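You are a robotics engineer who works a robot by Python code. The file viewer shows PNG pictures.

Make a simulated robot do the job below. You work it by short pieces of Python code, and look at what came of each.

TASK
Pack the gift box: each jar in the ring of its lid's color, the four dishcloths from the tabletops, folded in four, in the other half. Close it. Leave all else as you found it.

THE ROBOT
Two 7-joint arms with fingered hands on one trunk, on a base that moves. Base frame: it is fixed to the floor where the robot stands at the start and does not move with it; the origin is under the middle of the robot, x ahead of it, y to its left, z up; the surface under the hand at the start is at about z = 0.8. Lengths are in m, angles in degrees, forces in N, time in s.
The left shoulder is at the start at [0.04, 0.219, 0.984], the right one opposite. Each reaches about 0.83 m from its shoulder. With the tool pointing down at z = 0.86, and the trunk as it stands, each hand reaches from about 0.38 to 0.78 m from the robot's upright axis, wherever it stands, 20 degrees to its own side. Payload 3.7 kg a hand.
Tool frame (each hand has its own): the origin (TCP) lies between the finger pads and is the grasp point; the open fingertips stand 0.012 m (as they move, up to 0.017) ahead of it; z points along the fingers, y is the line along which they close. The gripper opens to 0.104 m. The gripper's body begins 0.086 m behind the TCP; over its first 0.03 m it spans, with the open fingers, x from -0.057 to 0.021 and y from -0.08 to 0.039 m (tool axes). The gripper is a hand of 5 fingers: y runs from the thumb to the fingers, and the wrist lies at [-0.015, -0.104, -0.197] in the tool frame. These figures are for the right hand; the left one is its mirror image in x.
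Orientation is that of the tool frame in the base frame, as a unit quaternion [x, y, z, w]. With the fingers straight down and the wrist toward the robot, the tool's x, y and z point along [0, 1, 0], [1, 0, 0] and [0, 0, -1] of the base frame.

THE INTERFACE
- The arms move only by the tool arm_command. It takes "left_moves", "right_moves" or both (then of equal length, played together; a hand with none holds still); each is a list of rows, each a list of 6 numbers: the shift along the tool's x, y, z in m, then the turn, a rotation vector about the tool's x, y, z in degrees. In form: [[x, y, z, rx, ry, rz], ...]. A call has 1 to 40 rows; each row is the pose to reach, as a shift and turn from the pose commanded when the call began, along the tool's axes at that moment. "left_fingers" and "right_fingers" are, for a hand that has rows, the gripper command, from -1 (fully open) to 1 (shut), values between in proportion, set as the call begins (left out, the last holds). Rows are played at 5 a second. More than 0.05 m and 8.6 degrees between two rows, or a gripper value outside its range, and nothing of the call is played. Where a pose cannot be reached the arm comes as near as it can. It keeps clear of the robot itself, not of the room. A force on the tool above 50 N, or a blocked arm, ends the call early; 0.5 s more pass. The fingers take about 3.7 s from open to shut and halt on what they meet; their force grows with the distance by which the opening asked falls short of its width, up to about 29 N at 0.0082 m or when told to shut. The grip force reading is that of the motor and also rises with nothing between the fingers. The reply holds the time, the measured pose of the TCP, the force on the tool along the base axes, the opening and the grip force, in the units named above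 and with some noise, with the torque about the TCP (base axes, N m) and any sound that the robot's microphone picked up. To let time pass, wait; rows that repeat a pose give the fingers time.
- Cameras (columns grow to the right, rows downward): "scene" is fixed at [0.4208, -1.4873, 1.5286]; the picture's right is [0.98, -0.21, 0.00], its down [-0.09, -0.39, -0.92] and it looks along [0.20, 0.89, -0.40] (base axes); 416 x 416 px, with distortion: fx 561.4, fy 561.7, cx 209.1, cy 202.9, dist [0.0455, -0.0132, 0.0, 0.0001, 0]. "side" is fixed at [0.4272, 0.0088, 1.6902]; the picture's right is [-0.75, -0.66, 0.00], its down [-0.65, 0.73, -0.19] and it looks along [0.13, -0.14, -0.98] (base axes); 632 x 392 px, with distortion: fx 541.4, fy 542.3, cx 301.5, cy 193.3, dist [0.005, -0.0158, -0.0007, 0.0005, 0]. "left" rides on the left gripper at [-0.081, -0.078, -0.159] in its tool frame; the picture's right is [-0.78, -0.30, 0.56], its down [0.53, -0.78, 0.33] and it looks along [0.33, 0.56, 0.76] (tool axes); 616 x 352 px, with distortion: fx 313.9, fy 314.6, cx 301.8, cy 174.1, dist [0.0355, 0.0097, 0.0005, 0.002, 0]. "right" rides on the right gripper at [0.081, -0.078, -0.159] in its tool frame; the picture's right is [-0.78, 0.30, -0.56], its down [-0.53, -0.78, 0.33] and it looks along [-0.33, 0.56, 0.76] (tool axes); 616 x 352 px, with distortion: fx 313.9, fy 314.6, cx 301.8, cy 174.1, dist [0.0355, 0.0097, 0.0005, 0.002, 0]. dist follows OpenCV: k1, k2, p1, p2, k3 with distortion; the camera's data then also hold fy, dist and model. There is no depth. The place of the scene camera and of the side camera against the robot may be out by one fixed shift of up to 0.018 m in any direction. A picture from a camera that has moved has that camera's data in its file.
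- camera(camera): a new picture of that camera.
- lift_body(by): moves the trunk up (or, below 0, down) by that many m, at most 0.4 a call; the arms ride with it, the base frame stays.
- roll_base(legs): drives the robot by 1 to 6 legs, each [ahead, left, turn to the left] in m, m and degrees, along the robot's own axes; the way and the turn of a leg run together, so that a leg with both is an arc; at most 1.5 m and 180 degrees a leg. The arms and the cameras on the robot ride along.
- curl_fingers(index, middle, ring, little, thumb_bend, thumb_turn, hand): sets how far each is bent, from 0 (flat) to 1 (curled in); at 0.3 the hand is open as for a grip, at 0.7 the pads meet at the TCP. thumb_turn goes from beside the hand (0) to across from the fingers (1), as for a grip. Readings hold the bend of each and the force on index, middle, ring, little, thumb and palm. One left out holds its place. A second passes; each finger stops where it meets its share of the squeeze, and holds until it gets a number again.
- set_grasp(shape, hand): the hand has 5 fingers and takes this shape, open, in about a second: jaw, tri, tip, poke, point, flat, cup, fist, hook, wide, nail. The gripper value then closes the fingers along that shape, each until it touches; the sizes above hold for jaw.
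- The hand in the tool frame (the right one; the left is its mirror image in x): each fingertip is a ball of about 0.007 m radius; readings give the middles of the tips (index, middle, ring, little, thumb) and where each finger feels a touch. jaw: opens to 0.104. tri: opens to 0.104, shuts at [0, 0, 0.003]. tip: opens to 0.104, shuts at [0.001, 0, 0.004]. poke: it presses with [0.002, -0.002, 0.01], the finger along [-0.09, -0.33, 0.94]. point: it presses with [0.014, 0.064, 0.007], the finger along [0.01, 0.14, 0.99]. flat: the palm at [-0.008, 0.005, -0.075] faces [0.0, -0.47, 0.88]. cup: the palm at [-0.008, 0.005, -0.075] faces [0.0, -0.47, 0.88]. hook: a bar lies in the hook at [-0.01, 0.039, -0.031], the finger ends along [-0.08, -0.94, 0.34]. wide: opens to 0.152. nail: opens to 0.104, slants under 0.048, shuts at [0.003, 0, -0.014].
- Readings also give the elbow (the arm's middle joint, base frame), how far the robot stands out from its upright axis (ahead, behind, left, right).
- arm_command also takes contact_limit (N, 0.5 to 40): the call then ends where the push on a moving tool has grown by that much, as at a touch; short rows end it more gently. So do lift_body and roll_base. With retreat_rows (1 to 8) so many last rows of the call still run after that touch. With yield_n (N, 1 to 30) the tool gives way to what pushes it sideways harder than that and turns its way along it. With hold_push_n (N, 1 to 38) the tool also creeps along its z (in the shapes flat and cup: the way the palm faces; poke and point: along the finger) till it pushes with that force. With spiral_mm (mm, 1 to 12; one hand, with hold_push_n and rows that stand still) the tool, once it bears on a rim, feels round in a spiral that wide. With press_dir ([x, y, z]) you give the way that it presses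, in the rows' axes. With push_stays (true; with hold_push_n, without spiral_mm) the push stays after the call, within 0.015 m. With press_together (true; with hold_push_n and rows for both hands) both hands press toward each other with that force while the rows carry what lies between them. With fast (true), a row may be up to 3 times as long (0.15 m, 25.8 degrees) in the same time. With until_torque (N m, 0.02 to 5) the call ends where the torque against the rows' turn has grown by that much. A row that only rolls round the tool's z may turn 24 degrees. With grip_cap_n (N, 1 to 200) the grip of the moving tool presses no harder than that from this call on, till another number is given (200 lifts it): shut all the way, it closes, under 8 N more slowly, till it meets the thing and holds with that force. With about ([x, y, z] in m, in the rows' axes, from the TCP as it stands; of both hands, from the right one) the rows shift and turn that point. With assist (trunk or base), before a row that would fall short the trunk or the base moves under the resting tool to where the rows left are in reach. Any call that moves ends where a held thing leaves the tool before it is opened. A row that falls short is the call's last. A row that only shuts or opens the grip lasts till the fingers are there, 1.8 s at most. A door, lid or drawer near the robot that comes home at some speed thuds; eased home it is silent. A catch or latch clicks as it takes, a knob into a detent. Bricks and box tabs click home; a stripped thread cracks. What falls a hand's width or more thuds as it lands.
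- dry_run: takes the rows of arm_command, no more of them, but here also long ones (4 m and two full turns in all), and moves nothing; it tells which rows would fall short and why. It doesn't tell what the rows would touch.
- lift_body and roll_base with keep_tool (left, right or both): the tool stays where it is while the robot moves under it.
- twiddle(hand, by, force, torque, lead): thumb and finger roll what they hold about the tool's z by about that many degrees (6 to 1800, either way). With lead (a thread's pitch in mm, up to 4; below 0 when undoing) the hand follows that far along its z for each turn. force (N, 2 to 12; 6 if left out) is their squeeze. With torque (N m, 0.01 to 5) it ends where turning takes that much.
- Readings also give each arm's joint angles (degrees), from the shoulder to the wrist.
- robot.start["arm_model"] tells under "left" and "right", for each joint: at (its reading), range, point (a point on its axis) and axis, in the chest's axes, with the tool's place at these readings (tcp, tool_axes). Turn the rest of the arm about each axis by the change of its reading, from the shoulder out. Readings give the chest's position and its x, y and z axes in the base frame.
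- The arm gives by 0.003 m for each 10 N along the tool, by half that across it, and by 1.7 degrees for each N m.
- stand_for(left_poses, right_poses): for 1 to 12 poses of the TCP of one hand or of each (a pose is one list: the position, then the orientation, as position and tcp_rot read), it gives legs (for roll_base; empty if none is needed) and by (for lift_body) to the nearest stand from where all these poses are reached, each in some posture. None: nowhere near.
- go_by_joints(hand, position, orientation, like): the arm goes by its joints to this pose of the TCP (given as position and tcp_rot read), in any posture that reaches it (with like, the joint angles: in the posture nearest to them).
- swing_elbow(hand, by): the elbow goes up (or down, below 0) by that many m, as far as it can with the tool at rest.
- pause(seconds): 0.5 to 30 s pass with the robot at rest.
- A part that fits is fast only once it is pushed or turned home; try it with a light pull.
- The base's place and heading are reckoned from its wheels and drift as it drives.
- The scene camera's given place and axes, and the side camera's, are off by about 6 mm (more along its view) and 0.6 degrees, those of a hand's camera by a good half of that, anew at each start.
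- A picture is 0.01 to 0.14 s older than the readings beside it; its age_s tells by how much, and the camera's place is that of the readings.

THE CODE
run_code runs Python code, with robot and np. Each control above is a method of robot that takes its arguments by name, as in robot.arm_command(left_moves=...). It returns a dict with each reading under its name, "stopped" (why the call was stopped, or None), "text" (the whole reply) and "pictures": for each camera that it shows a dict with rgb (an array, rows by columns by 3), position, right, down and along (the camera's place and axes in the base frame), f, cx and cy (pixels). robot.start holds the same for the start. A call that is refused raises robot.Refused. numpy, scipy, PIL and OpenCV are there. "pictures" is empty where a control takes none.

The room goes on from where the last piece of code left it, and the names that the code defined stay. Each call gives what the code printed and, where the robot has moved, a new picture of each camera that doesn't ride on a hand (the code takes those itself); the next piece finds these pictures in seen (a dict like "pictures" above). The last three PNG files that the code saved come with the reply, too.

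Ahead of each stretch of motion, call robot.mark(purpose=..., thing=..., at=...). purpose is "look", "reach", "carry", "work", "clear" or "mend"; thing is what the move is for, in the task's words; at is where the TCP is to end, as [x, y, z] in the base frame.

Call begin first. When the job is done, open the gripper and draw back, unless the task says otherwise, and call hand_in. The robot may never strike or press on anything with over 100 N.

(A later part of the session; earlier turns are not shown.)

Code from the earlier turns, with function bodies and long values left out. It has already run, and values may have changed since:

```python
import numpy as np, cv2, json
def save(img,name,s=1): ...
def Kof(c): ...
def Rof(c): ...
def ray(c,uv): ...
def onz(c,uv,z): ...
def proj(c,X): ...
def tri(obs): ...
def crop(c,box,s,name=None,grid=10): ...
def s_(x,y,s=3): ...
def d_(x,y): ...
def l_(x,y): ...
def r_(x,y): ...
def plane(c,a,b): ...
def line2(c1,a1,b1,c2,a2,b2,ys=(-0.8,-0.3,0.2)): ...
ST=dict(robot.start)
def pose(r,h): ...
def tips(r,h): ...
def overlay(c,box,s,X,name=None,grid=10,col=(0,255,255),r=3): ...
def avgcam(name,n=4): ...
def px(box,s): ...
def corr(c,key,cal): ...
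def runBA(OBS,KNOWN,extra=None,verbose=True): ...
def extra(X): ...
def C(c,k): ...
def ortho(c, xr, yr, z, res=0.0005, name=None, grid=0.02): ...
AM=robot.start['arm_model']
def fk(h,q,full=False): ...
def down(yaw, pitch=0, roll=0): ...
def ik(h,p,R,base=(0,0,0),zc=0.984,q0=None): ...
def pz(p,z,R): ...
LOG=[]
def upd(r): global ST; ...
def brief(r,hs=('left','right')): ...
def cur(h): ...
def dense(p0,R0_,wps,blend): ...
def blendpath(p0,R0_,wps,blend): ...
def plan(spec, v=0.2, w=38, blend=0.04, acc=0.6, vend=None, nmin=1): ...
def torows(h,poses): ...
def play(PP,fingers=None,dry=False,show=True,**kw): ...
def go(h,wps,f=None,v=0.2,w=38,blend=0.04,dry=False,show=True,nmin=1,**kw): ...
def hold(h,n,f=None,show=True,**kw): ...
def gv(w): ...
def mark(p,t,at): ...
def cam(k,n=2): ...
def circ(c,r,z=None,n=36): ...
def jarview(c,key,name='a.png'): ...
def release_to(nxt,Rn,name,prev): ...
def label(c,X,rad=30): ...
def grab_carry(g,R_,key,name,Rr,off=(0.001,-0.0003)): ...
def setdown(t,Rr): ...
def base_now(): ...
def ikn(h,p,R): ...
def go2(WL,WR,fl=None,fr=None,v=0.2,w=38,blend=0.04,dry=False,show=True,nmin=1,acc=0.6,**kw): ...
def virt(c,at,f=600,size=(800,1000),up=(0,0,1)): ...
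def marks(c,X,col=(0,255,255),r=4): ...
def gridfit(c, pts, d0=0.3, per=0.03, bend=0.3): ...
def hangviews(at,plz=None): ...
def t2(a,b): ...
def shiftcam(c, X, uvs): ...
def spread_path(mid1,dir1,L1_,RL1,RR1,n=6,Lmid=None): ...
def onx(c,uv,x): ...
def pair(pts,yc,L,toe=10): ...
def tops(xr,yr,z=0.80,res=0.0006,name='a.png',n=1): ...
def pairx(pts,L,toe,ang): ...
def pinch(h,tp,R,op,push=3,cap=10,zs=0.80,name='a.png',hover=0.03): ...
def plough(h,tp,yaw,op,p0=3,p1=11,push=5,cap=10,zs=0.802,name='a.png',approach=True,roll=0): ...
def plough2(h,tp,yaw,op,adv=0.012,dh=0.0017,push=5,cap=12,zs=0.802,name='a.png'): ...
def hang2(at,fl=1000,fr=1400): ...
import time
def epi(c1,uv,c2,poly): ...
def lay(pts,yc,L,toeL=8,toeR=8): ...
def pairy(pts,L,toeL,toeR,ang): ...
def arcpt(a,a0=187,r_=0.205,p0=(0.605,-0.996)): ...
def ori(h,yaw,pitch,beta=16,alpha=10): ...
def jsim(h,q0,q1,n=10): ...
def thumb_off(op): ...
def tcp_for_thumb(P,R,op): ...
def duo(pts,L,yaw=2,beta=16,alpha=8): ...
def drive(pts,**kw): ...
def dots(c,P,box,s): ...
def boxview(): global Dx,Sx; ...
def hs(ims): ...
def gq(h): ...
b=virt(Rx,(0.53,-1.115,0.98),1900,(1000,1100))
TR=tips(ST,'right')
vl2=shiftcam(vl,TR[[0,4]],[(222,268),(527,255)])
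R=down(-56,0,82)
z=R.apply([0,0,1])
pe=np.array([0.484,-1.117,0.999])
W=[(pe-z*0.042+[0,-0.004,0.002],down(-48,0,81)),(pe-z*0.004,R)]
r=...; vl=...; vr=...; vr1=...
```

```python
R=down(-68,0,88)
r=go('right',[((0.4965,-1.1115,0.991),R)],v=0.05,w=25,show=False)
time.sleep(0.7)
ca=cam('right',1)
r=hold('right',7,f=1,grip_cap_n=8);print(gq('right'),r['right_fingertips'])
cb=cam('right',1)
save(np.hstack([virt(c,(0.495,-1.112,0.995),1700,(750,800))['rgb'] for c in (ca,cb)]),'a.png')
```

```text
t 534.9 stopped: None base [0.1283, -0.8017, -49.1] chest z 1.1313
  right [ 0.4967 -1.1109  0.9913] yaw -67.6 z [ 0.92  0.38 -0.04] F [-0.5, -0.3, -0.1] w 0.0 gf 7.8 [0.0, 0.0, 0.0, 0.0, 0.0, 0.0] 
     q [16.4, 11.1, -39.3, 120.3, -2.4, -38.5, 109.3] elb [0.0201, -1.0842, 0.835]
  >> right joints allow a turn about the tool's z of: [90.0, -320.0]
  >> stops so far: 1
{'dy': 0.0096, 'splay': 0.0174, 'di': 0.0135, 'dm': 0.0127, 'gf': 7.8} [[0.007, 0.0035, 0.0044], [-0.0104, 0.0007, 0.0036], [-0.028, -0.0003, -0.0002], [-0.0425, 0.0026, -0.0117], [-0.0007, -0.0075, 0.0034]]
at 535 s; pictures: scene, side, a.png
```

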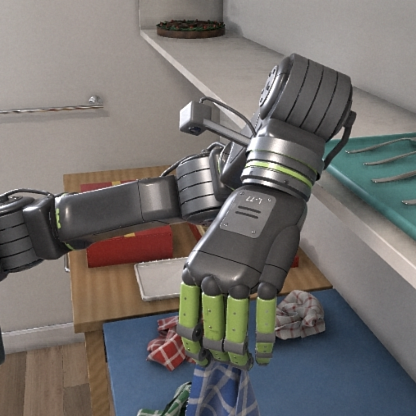

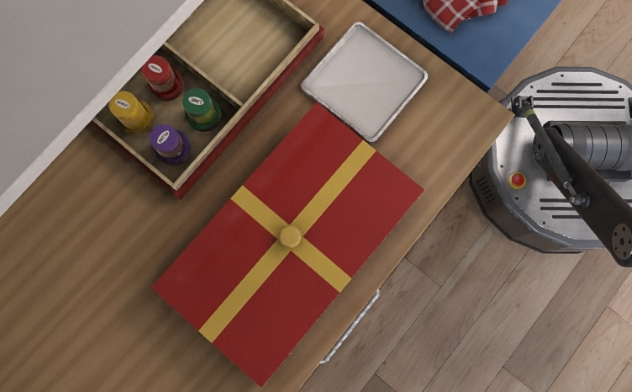

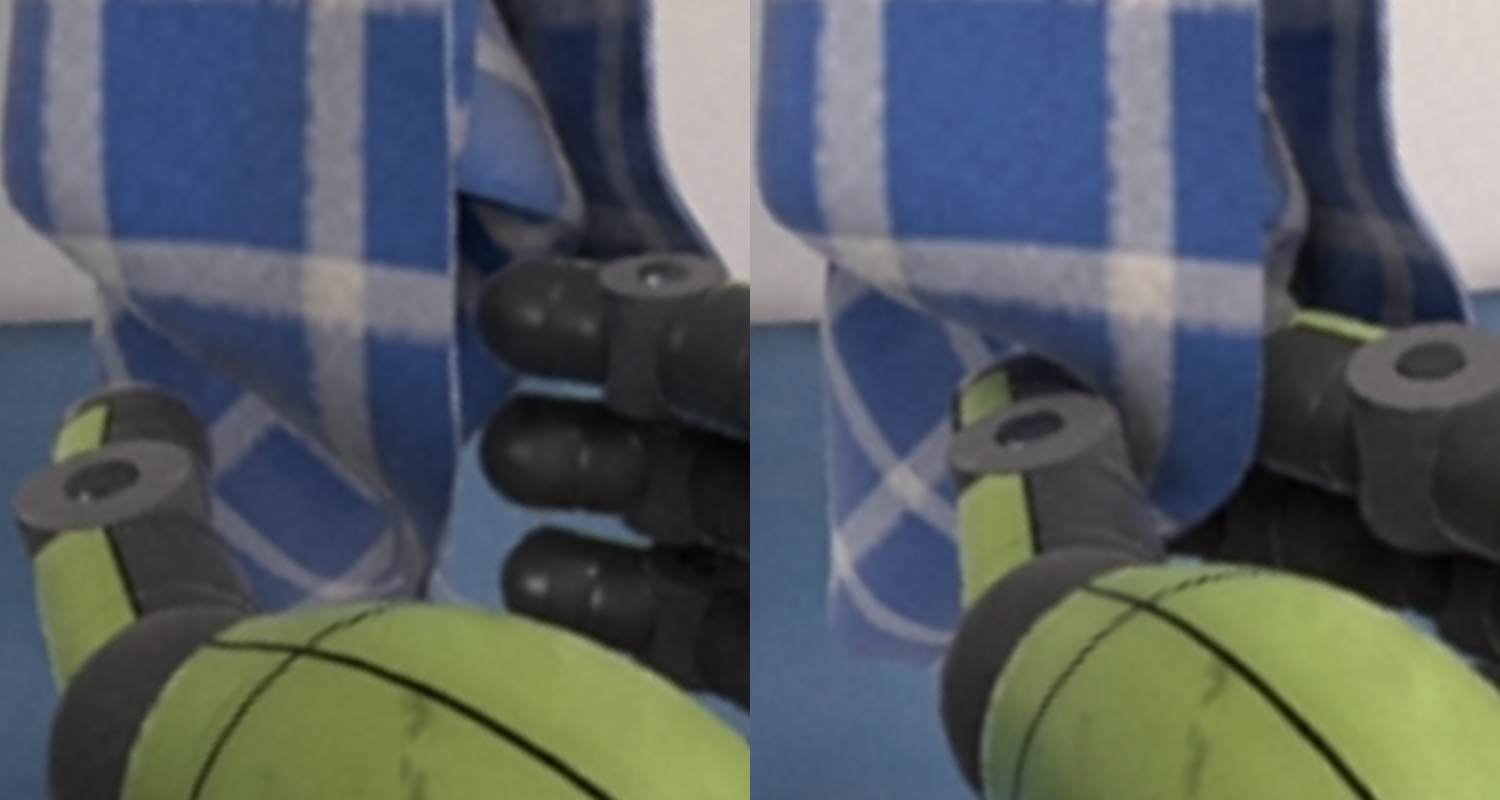

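```python
WL,WR=spread_path((0.545,-1.19,1.125),(-0.9994,-0.035,0),0.218,down(-88,28),down(-70,22),Lmid=0.012)
r=go2(WL,WR,dry=True,v=0.15)
if 'fall short' not in r['text']:
    mark('work','blue dishcloth',(0.545,-1.19,1.125))
    r=go2(WL,WR,v=0.15)
    time.sleep(3);print(gq('left'),gq('right'))
    Rx=cam('right',2);Lx=cam('left',2)
    save(np.vstack([cv2.resize(Lx['rgb'],None,fx=2.2,fy=2.2,interpolation=cv2.INTER_CUBIC),cv2.resize(Rx['rgb'],None,fx=2.2,fy=2.2,interpolation=cv2.INTER_CUBIC)]),'b.png')
```

```text
14 every row is in reach
left fingertips at the last pose, as now bent (base frame): [[0.649, -1.202, 1.13], [0.665, -1.186, 1.122], [0.681, -1.188, 1.127], [0.697, -1.184, 1.138], [0.651, -1.188, 1.125]]
right fingertips at the last pose, as now bent (base frame): [[0.444, -1.195, 1.123], [0.427, -1.199, 1.122], [0.411, -1.203, 1.125], [0.395, -1.206, 1.137], [0.434, -1.188, 1.118]]
t 542.4 stopped: None base [0.1283, -0.8017, -49.1] chest z 1.1326
  left [ 0.6553 -1.1856  1.1247] yaw -88.3 z [ 0.02 -0.47 -0.88] F [0.1, -1.0, -0.6] w 0.0 gf 8.3 [0.0, 0.0, 0.0, 0.0, 0.0, 0.0] 
     q [92.9, 46.3, -72.2, 85.7, 89.2, -44.8, 1.1] elb [0.6371, -0.7239, 1.1512]
  right [ 0.4364 -1.1934  1.1251] yaw -70.0 z [ 0.13 -0.35 -0.93] F [0.8, 0.5, 0.0] w 0.0 gf 8.4 [0.1, 0.0, 0.1, 0.0, 0.0, 0.0] 
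     q [107.9, 12.8, -82.2, 105.9, 51.5, -115.1, 98.7] elb [0.144, -1.2329, 1.2319]
  >> left joints allow a turn about the tool's z of: [80.0, -160.0]
  >> right joints allow a turn about the tool's z of: [90.0, -240.0]
  >> the left forearm leant on something, up to 9 N
  >> stops so far: 1
{'dy': 0.0057, 'splay': 0.017, 'di': 0.0143, 'dm': 0.0146, 'gf': 8.3} {'dy': 0.0091, 'splay': 0.0174, 'di': 0.0127, 'dm': 0.0129, 'gf': 8.4}
at 545 s; pictures: scene, side, b.png
```

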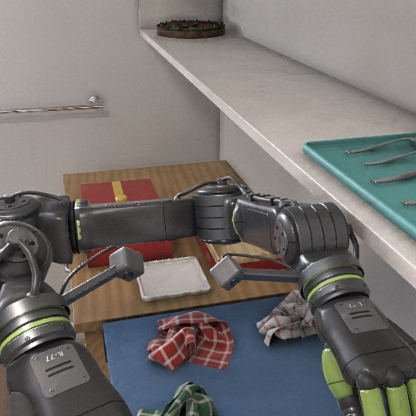

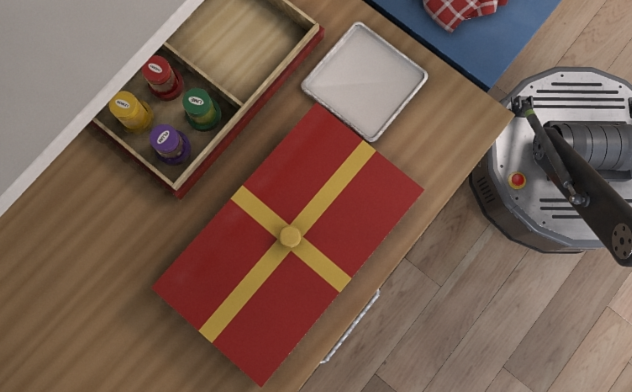

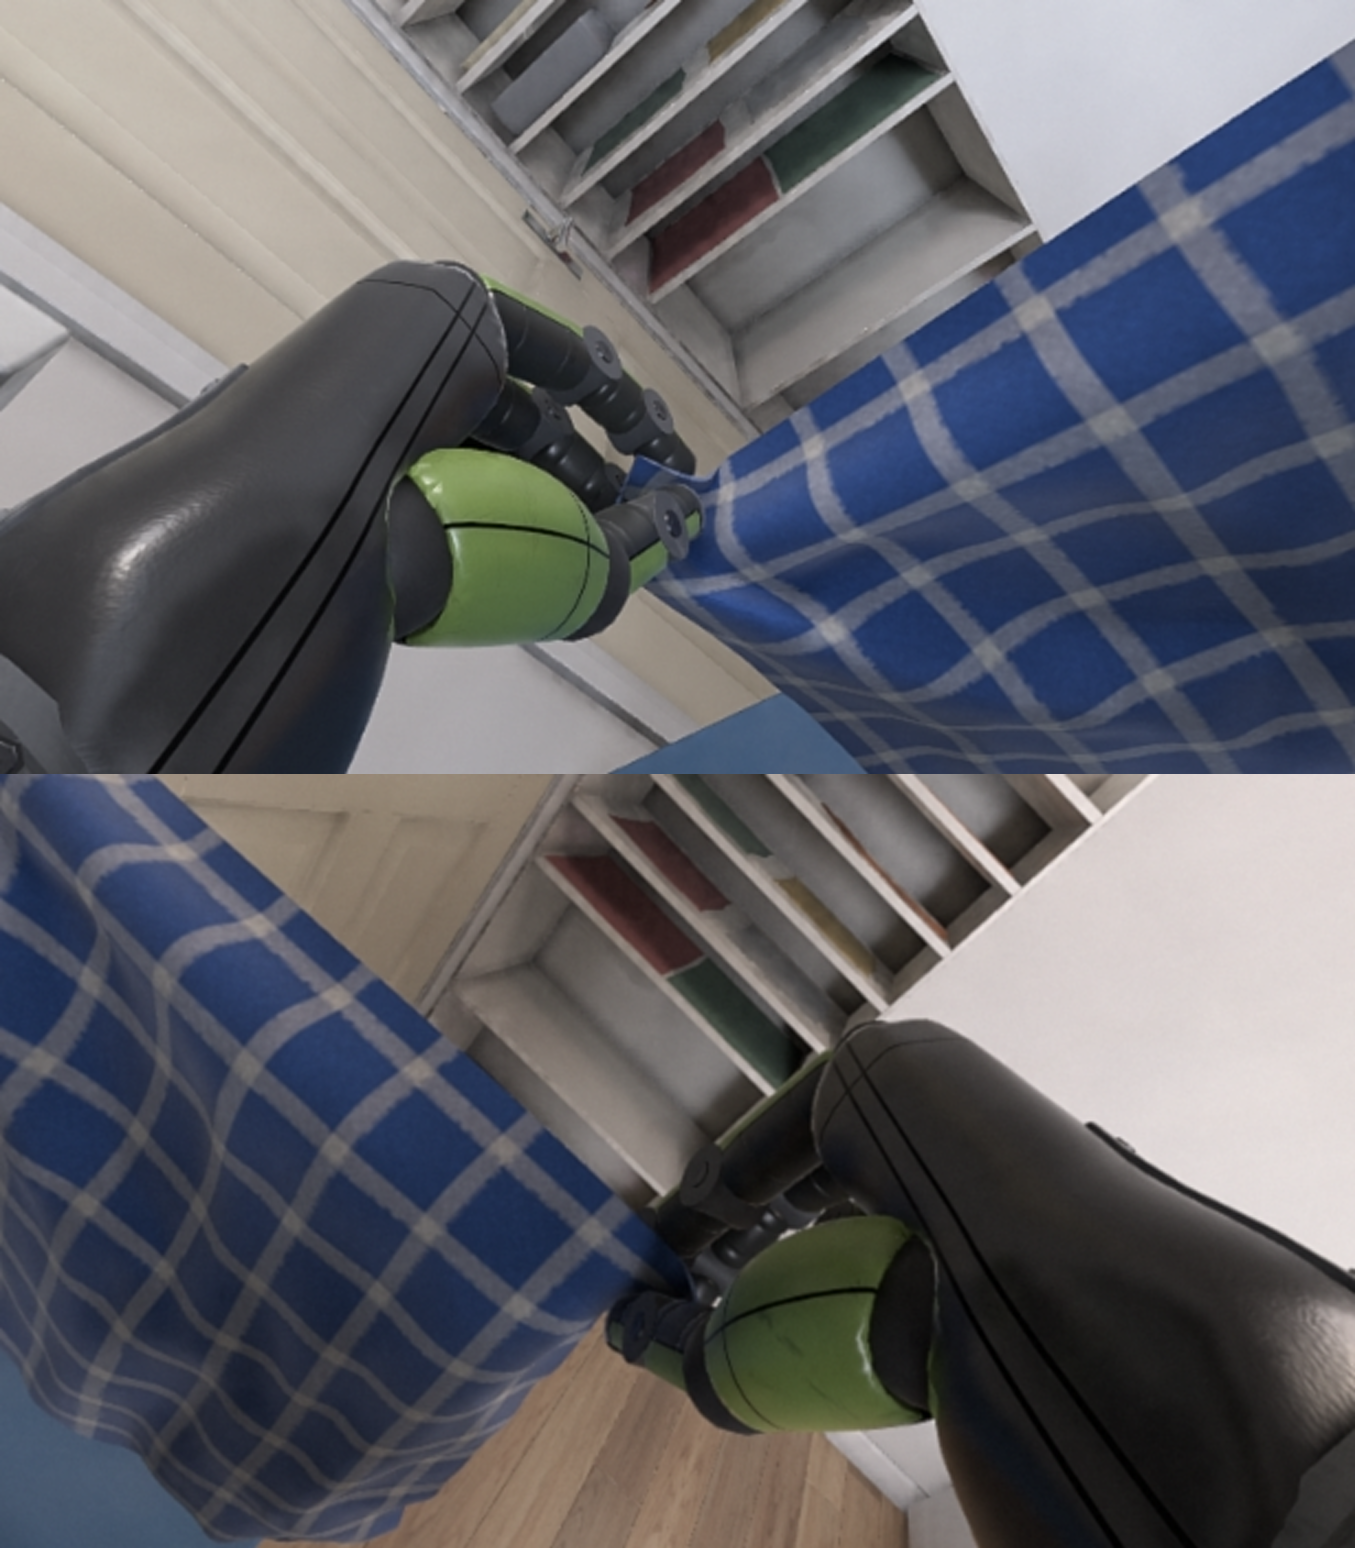

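```python
import inspect, time
print(cur('left'),cur('right'))
print(ST.keys())
s=robot.camera(camera='side')['pictures']['side']; sc=robot.camera(camera='scene')['pictures']['scene']
from PIL import Image
Image.fromarray(s['rgb']).resize((1264,784),Image.BICUBIC).save('a.png')
Image.fromarray(sc['rgb']).resize((832,832),Image.BICUBIC).save('b.png')
```

```text
(array([ 0.6539, -1.1862,  1.125 ]), Rotation.from_matrix(array([[ 0.9994,  0.0308,  0.0164],
                            [ 0.0349, -0.8824, -0.4692],
                            [ 0.    ,  0.4695, -0.8829]]))) (array([ 0.4361, -1.1938,  1.125 ]), Rotation.from_matrix(array([[ 0.9397,  0.3171,  0.1281],
                            [ 0.342 , -0.8713, -0.352 ],
                            [ 0.    ,  0.3746, -0.9272]])))
dict_keys(['stopped', 'text', 'time_s', 'left_position', 'left_tcp_rot', 'left_wrist_force', 'left_moment', 'left_gripper_width', 'left_finger_force', 'left_shape', 'left_bend', 'left_finger forces', 'left_fingertips', 'left_joint angles', 'left_elbow', 'right_position', 'right_tcp_rot', 'right_wrist_force', 'right_moment', 'right_gripper_width', 'right_finger_force', 'right_shape', 'right_bend', 'right_finger forces', 'right_fingertips', 'right_joint angles', 'right_elbow', "left joints allow a turn about the tool's z of", "right joints allow a turn about the tool's z of", 'the left forearm leant on something, up to 9 N', 'trunk travel left (down, up)', 'robot x, y, heading', 'stands out', 'chest position', 'chest axes', 'stops so far', 'pictures'])
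at 545 s; pictures: a.png, b.png
```

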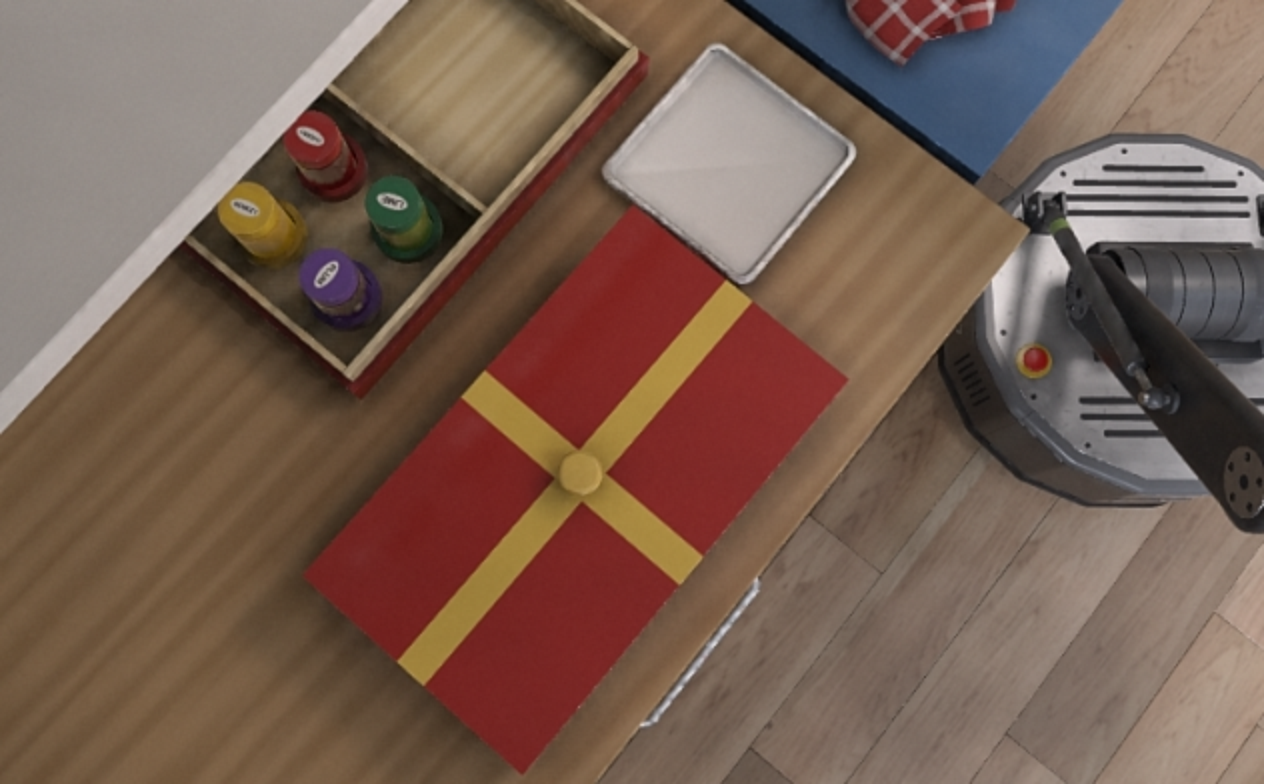

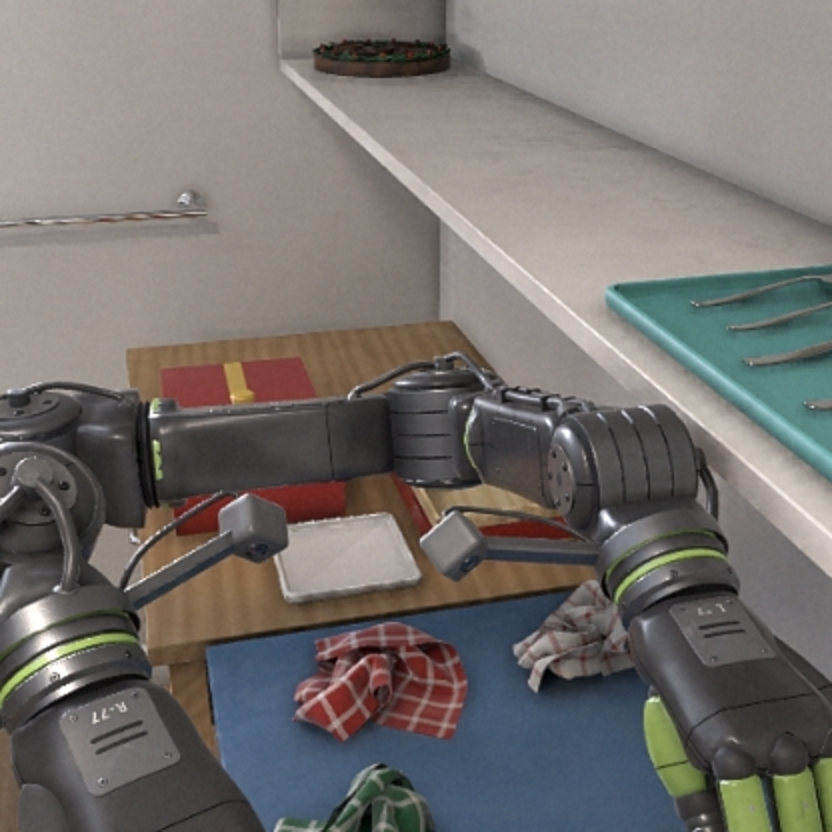

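```python
L_=cam('left',1);R_=cam('right',1)
save(np.vstack([L_['rgb'],R_['rgb']]),'a.png',1.6)
print(ST['left_joint angles'],ST['right_joint angles'],ST['left_wrist_force'],ST['right_wrist_force']);gq('left');gq('right')
```

```text
[92.9, 46.3, -72.2, 85.7, 89.2, -44.8, 1.1] [107.9, 12.8, -82.2, 105.9, 51.5, -115.1, 98.7] [0.1, -1.0, -0.6] [0.8, 0.5, 0.0]
at 545 s; pictures: a.png
```

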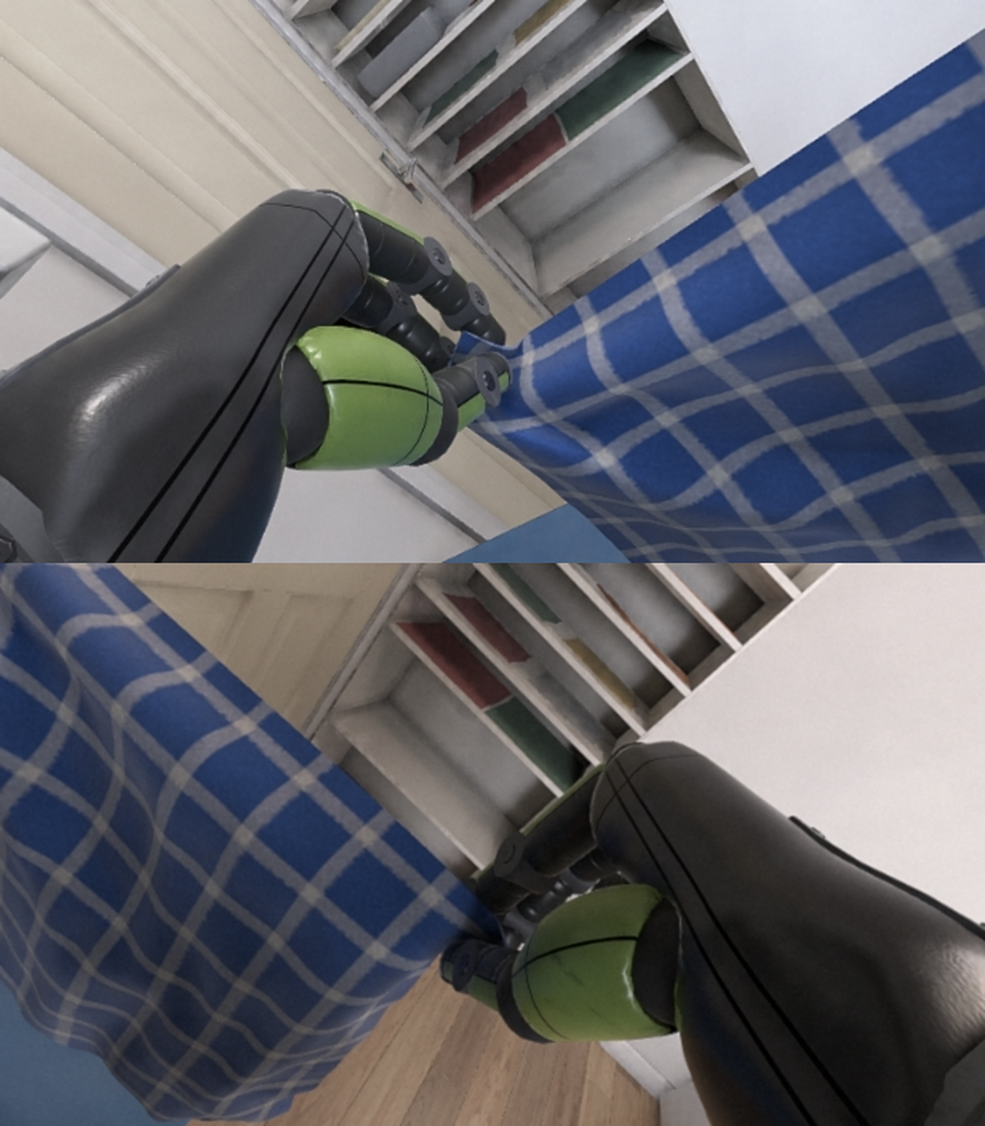

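```python
def side(pts,xR,L,yl,yr):
    WL=[];WR=[]
    for y,z,pl,pr in pts:
        WL.append(((xR+L,y,z),down(yl,pl)));WR.append(((xR,y,z),down(yr,pr)))
    return WL,WR
print(gq('left'),gq('right'))
pts=[(-1.225,1.10,33,22),(-1.245,1.072,35,22),(-1.225,1.045,33,20),(-1.17,0.995,26,16),(-1.11,0.945,16,10),(-1.05,0.90,6,4)]
WL,WR=side(pts,0.440,0.218,-92,-70)
for (p,R),(p2,R2) in zip(WL,WR): print(ikn('left',p,R),ikn('right',p2,R2))
pf=[(-1.08,0.914,2,0),(-1.12,0.90,-4,-4),(-1.16,0.865,-10,-10),(-1.18,0.825,-14,-14)]
WL2,WR2=side(pf,0.440,0.218,-92,-70)
for (p,R),(p2,R2) in zip(WL2,WR2): print(ikn('left',p,R),ikn('right',p2,R2))
go2(WL+WL2,WR+WR2,v=0.12,dry=True)
print(AM['right']['range'])
```

```text
{'dy': 0.0057, 'splay': 0.017, 'di': 0.0143, 'dm': 0.0146, 'gf': 8.3} {'dy': 0.0091, 'splay': 0.0174, 'di': 0.0127, 'dm': 0.0129, 'gf': 8.4}
(array([ 86.,  41., -70.,  78.,  94., -38., -11.]), 0.0, array([ 0.64, -0.75,  1.12])) (array([ 105.,   16.,  -85.,  105.,   48., -110.,   97.]), 0.0, array([ 0.13, -1.25,  1.22]))
(array([ 82.,  38., -69.,  76.,  94., -33., -14.]), 0.0, array([ 0.63, -0.77,  1.11])) (array([ 102.,   19.,  -88.,  105.,   45., -107.,   97.]), 0.0, array([ 0.13, -1.25,  1.2 ]))
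(array([ 81.,  42., -71.,  80.,  93., -32., -13.]), 0.0, array([ 0.64, -0.75,  1.1 ])) (array([ 100.,   17.,  -89.,  107.,   45., -108.,  101.]), 0.0, array([ 0.14, -1.25,  1.19]))
(array([ 79.,  50., -74.,  88.,  92., -34., -10.]), 0.0, array([ 0.64, -0.7 ,  1.1 ])) (array([  95.,   11.,  -91.,  109.,   46., -112.,  110.]), 0.0, array([ 0.17, -1.24,  1.16]))
(array([ 78.,  57., -79.,  94.,  91., -39.,  -9.]), 0.0, array([ 0.64, -0.67,  1.1 ])) (array([  92.,    4.,  -94.,  109.,   51., -112.,  119.]), 0.0, array([ 0.2 , -1.22,  1.14]))
(array([ 78.,  62., -83.,  99.,  90., -45.,  -9.]), 0.0, array([ 0.64, -0.64,  1.1 ])) (array([  86.,   -3.,  -95.,  107.,   52., -112.,  125.]), 0.0, array([ 0.22, -1.19,  1.11]))
(array([ 82.,  54., -83.,  92.,  89., -52.,  -7.]), 0.0, array([ 0.64, -0.68,  1.11])) (array([  85.,    3.,  -89.,  106.,   52., -111.,  117.]), 0.0, array([ 0.2 , -1.21,  1.1 ]))
(array([ 83.,  43., -85.,  81.,  89., -57.,  -7.]), 0.0, array([ 0.64, -0.74,  1.11])) (array([  83.,    9.,  -89.,  104.,   53., -105.,  110.]), 0.0, array([ 0.17, -1.23,  1.1 ]))
(array([ 82.,  31., -86.,  64.,  89., -60., -11.]), 0.0, array([ 0.62, -0.8 ,  1.1 ])) (array([ 80.,  14., -89.,  97.,  54., -96., 102.]), 0.0, array([ 0.15, -1.25,  1.08]))
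(array([ 79.,  22., -86.,  50.,  89., -61., -16.]), 0.0, array([ 0.59, -0.85,  1.08])) (array([ 76.,  16., -89.,  91.,  54., -90.,  97.]), 0.0, array([ 0.14, -1.25,  1.06]))
22 every row is in reach
left fingertips at the last pose, as now bent (base frame): [[0.652, -1.194, 0.818], [0.669, -1.179, 0.822], [0.685, -1.185, 0.824], [0.701, -1.19, 0.835], [0.655, -1.181, 0.823]]
right fingertips at the last pose, as now bent (base frame): [[0.448, -1.179, 0.821], [0.43, -1.184, 0.821], [0.415, -1.189, 0.825], [0.402, -1.199, 0.836], [0.438, -1.173, 0.824]]
[[-66.0, 170.0], [-23.0, 147.0], [-147.0, 147.0], [2.0, 144.0], [-164.0, 164.0], [-115.0, 115.0], [-172.0, 172.0]]
at 545 s; pictures: scene, side
```

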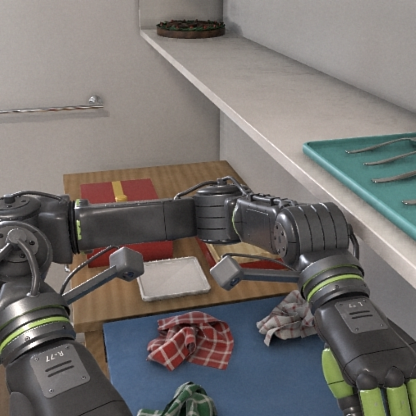

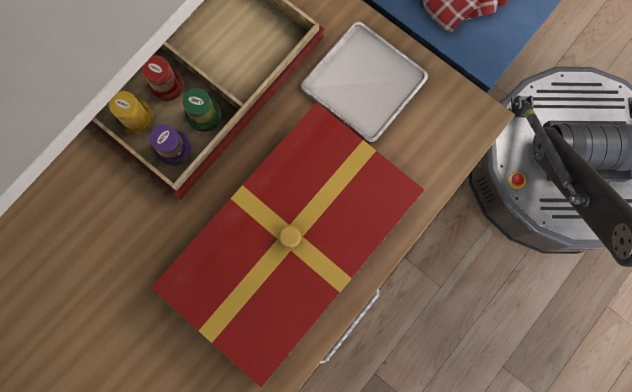

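```python
mark('work','blue dishcloth',[0.55,-1.05,0.90])
r=go2(WL,WR,v=0.12,blend=0.03)
print(gq('left'),gq('right'))
Lx,Rx=tops((0.36,0.74),(-1.32,-0.98),0.80,0.0006,'a.png',1)
save(np.vstack([Lx['rgb'],Rx['rgb']]),'b.png',1.6)
```

```text
t 548.9 stopped: None base [0.1283, -0.8017, -49.1] chest z 1.1344
  left [ 0.6581 -1.0494  0.8995] yaw -91.8 z [-0.01 -0.1  -0.99] F [-0.4, -1.1, -0.6] w 0.0 gf 7.6 [0.0, 0.0, 0.0, 0.0, 0.0, 0.0] 
     q [75.7, 61.9, -79.9, 98.7, 88.8, -45.9, -8.5] elb [0.633, -0.6351, 1.0969]
  right [ 0.4398 -1.0496  0.9002] yaw -70.1 z [ 0.02 -0.07 -1.  ] F [0.5, 0.0, 0.0] w 0.0 gf 7.6 [0.0, 0.1, 0.1, 0.0, 0.0, 0.0] 
     q [89.7, -3.5, -98.1, 106.8, 55.5, -109.2, 127.8] elb [0.225, -1.1873, 1.13]
  >> left joints allow a turn about the tool's z of: [150.0, -180.0]
  >> right joints allow a turn about the tool's z of: [60.0, -270.0]
  >> stops so far: 1
{'dy': 0.0057, 'splay': 0.017, 'di': 0.0143, 'dm': 0.0146, 'gf': 7.6} {'dy': 0.0091, 'splay': 0.0174, 'di': 0.0127, 'dm': 0.0129, 'gf': 7.6}
at 549 s; pictures: scene, side, a.png, b.png
```

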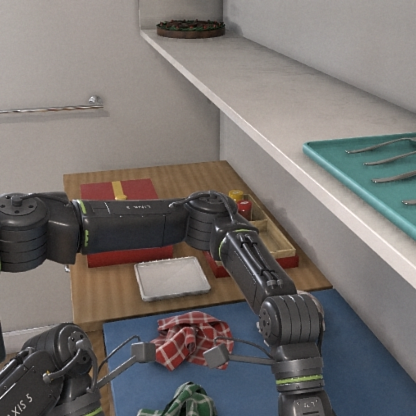

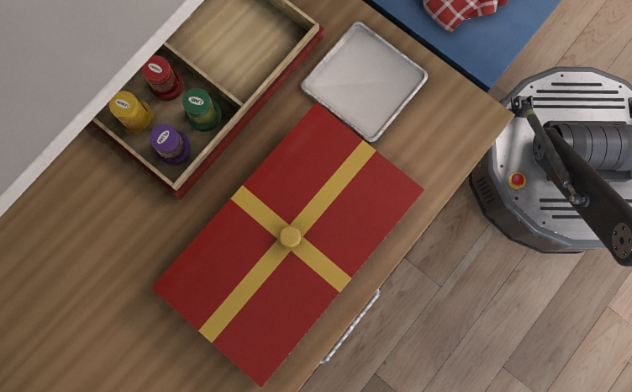

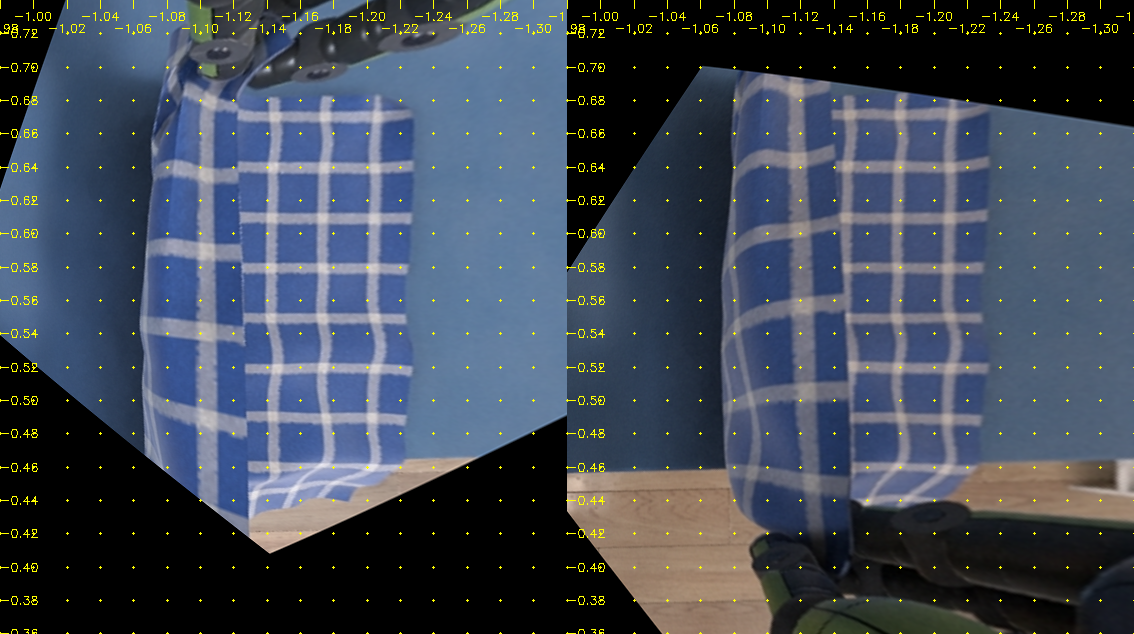

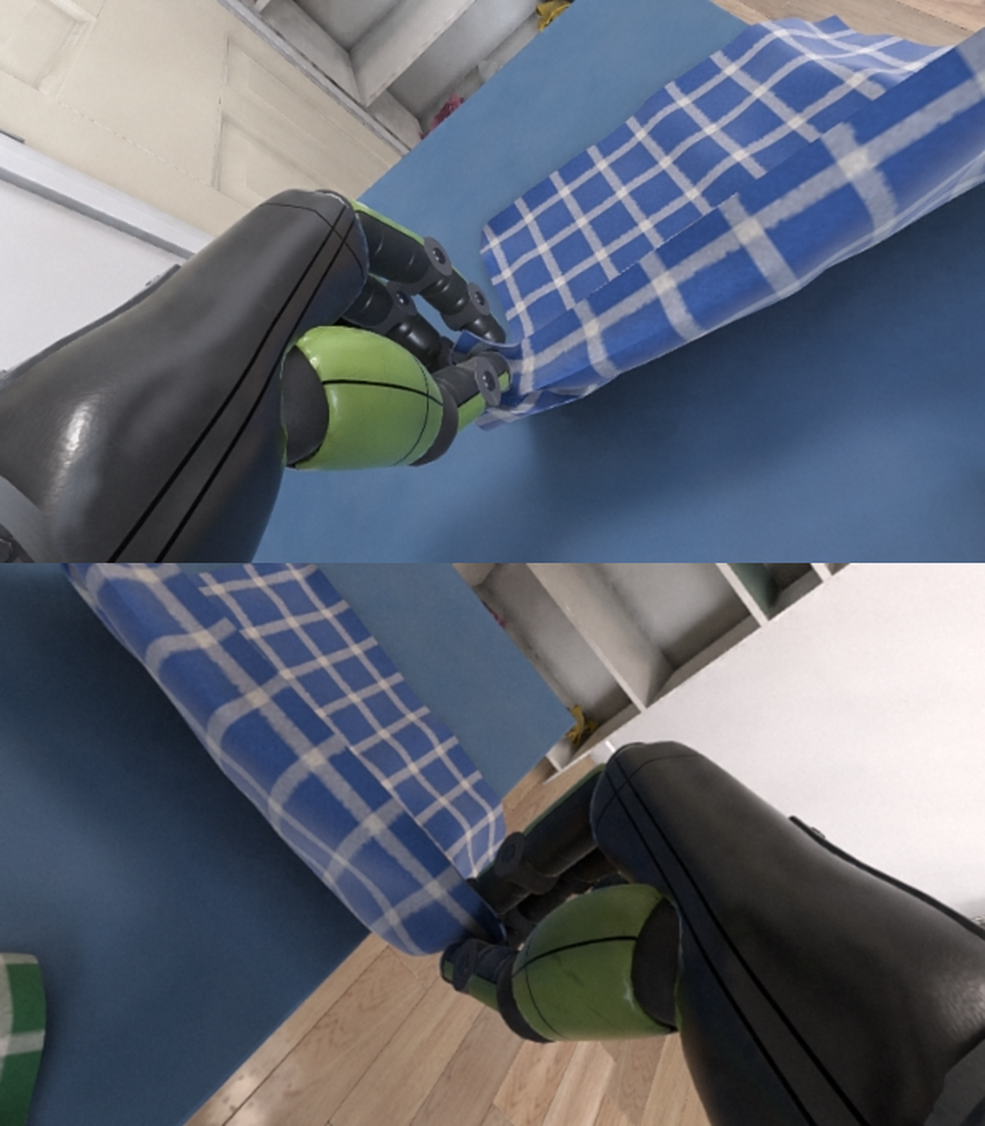

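```python
pf=[(-1.09,0.912,2,0),(-1.14,0.90,-4,-4),(-1.18,0.87,-9,-9),(-1.202,0.838,-13,-13),(-1.205,0.823,-14,-14)]
WL2,WR2=side(pf,0.440,0.218,-92,-70)
mark('work','blue dishcloth',[0.55,-1.205,0.823])
r=go2(WL2,WR2,v=0.10,blend=0.025)
print(gq('left'),gq('right'))
Lx,Rx=tops((0.36,0.74),(-1.32,-0.98),0.805,0.0006,'a.png',1)
save(np.vstack([Lx['rgb'],Rx['rgb']]),'b.png',1.6)
```

```text
t 552.6 stopped: None base [0.1283, -0.8017, -49.1] chest z 1.1307
  left [ 0.6591 -1.2052  0.8233] yaw -91.9 z [ 0.01  0.24 -0.97] F [-1.4, -1.2, -0.9] w 0.0 gf 7.4 [0.0, 0.1, 0.0, 0.0, 0.0, 0.0] 
     q [79.2, 15.7, -83.7, 40.0, 88.5, -62.4, -20.7] elb [0.572, -0.877, 1.075]
  right [ 0.4412 -1.2053  0.823 ] yaw -69.8 z [-0.08  0.22 -0.97] F [0.4, 0.0, -0.3] w 0.0 gf 7.6 [0.1, 0.1, 0.1, 0.1, 0.0, 0.0] 
     q [84.3, 16.8, -98.9, 88.9, 60.9, -81.5, 97.5] elb [0.1351, -1.2538, 1.0971]
  >> left joints allow a turn about the tool's z of: [10.0, -90.0]
  >> right joints allow a turn about the tool's z of: [80.0, -140.0]
  >> stops so far: 1
{'dy': 0.0057, 'splay': 0.017, 'di': 0.0143, 'dm': 0.0146, 'gf': 7.4} {'dy': 0.0091, 'splay': 0.0174, 'di': 0.0127, 'dm': 0.0129, 'gf': 7.6}
at 553 s; pictures: scene, side, a.png, b.png
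```

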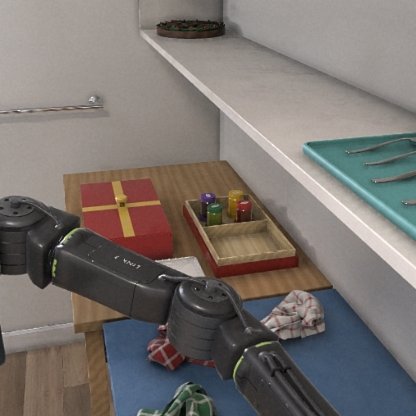

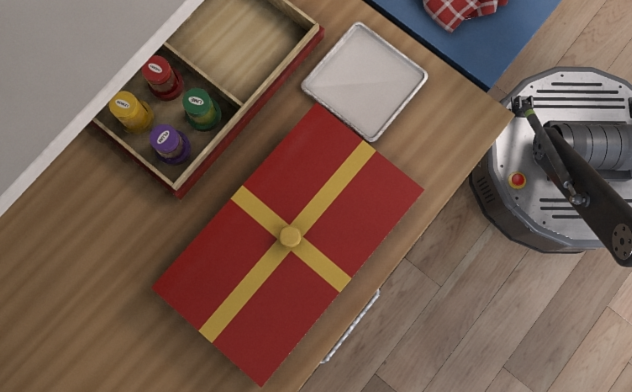

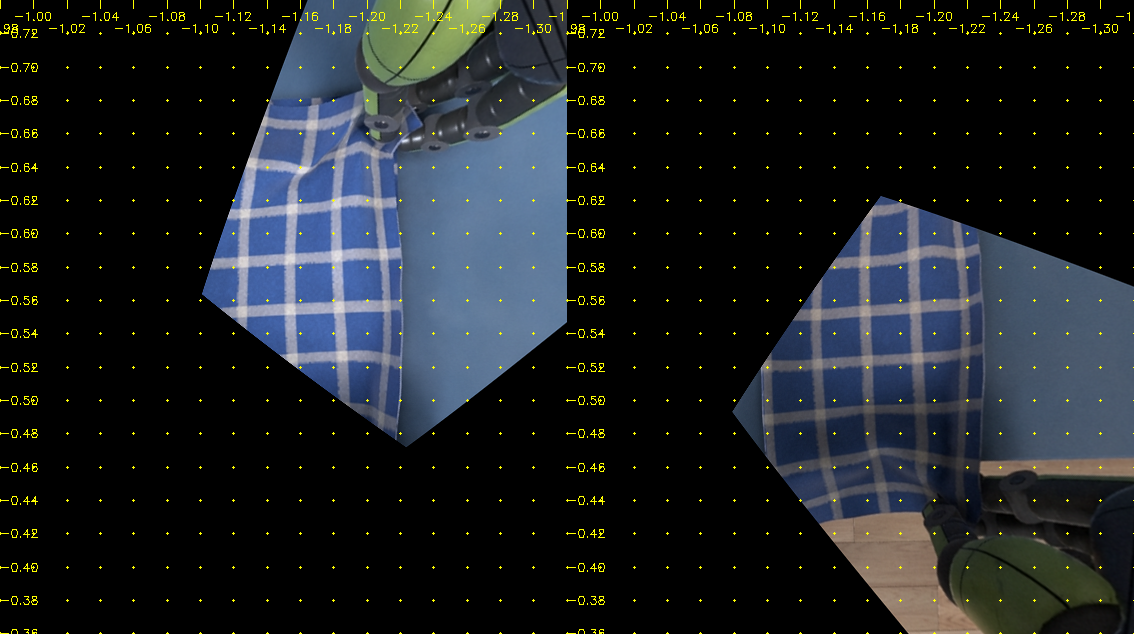

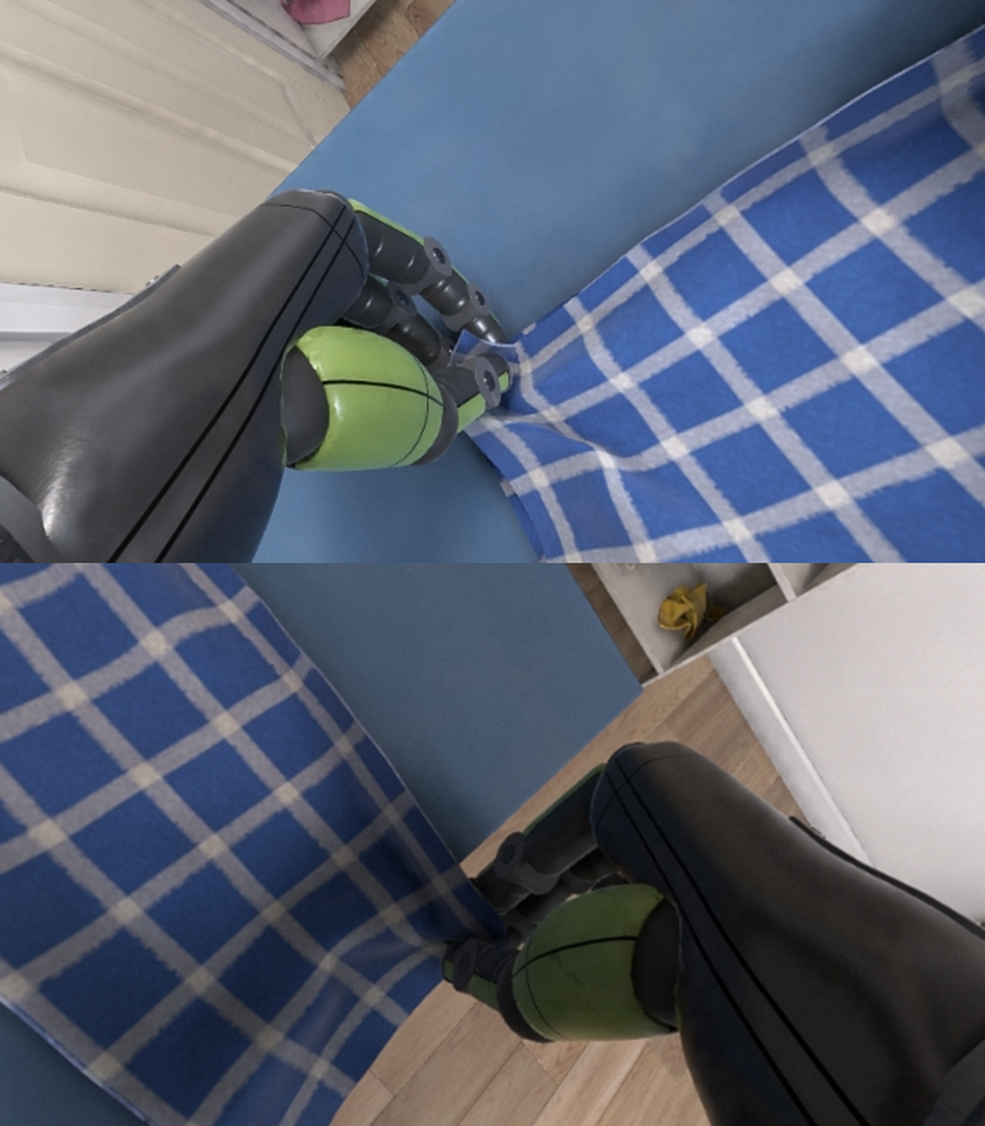

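```python
mark('clear','blue dishcloth',[0.55,-1.15,0.95])
r=hold(['left','right'],4,f=gv(0.03),show=False)
pf=[(-1.212,0.84,-12,-12),(-1.21,0.88,-6,-6),(-1.15,0.96,0,0)]
WL2,WR2=side(pf,0.440,0.218,-92,-70)
r=go2(WL2,WR2,v=0.12,blend=0.025)
Lx,Rx=tops((0.36,0.74),(-1.32,-0.98),0.805,0.0006,'a.png',1)
save(np.vstack([Lx['rgb'],Rx['rgb']]),'b.png',1.6)
for l in LOG:
    if 'robot x, y, heading' in l and l['robot x, y, heading'][0]<-0.1:
        print(l['time_s'],l['robot x, y, heading'],l['chest position'][2],l['left_position'],l['right_position'],l['left_gripper_width'],l['left_joint angles'],l['right_joint angles'],l['left_elbow'])
```

```text
t 557.0 stopped: None base [0.1283, -0.8017, -49.1] chest z 1.1338
  left [ 0.6588 -1.149   0.96  ] yaw -91.9 z [-0.  0. -1.] F [-0.9, -0.8, -0.9] w 0.03 gf 0.0 [0.0, 0.0, 0.0, 0.0, 0.0, 0.0] 
     q [86.8, 40.6, -79.9, 77.2, 90.2, -60.6, -7.3] elb [0.632, -0.7557, 1.1239]
  right [ 0.441  -1.1492  0.9603] yaw -69.9 z [ 0.  0. -1.] F [0.5, 0.0, 0.0] w 0.0304 gf 0.2 [0.0, 0.0, 0.0, 0.0, 0.0, 0.1] 
     q [97.8, 11.5, -93.5, 104.0, 62.4, -100.2, 110.7] elb [0.16, -1.239, 1.1758]
  >> left joints allow a turn about the tool's z of: [60.0, -150.0]
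  >> right joints allow a turn about the tool's z of: [90.0, -240.0]
  >> stops so far: 1
330.6 [-0.129, -1.1646, -0.4] 1.1332 [0.2925, -1.1862, 0.8752] [0.3495, -1.3811, 0.9894] 0.0482 [51.6, 21.9, -78.2, 127.0, 2.2, -92.5, 71.2] [124.4, 58.5, -121.0, 118.6, -103.4, 54.3, -129.7] [0.1509, -0.8451, 0.95]
332.6 [-0.1289, -1.1645, -0.4] 1.1331 [0.3696, -1.0797, 0.8299] [0.3496, -1.3804, 0.9893] 0.0485 [35.8, 41.5, -87.1, 104.3, -76.8, -62.4, 118.6] [124.4, 58.5, -121.0, 118.7, -103.4, 54.3, -129.7] [0.0601, -0.749, 0.9311]
338.0 [-0.1289, -1.1645, -0.4] 1.1328 [0.3698, -1.0792, 0.8303] [0.3696, -1.2497, 0.83] 0.0485 [35.8, 41.5, -87.0, 104.4, -76.6, -62.4, 118.3] [50.9, 42.3, -106.0, 103.8, -73.1, -69.0, 126.7] [0.0601, -0.749, 0.9311]
340.0 [-0.1289, -1.1645, -0.4] 1.1332 [0.4089, -1.1093, 0.7852] [0.4106, -1.2109, 0.7795] 0.0597 [35.0, 18.7, -90.3, 58.0, -104.4, -82.7, 143.6] [42.4, 16.3, -106.5, 53.7, -93.9, -89.2, 147.5] [0.0878, -0.8619, 0.882]
343.7 [-0.1289, -1.1645, -0.4] 1.1332 [0.4331, -1.114, 0.8173] [0.4306, -1.2069, 0.811] 0.0597 [38.2, 19.9, -88.6, 61.9, -102.9, -78.6, 141.7] [45.9, 18.5, -104.7, 59.4, -93.1, -85.2, 145.0] [0.1009, -0.855, 0.8941]
346.7 [-0.1289, -1.1645, -0.4] 1.1332 [0.4319, -1.1106, 0.7949] [0.4301, -1.211, 0.7893] 0.0 [37.0, 17.1, -89.3, 54.7, -104.2, -81.2, 145.9] [43.7, 15.7, -105.0, 51.9, -94.1, -87.0, 149.3] [0.0991, -0.87, 0.8871]
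350.1 [-0.1289, -1.1645, -0.4] 1.1338 [0.438, -1.1233, 1.1252] [0.4408, -1.2197, 1.1254] 0.0 [78.4, 36.5, -68.9, 120.8, 9.3, -68.9, 75.3] [96.5, 44.0, -89.8, 120.4, 11.3, -56.9, 90.0] [0.175, -0.7711, 1.0882]
at 557 s; pictures: scene, side, a.png, b.png
```

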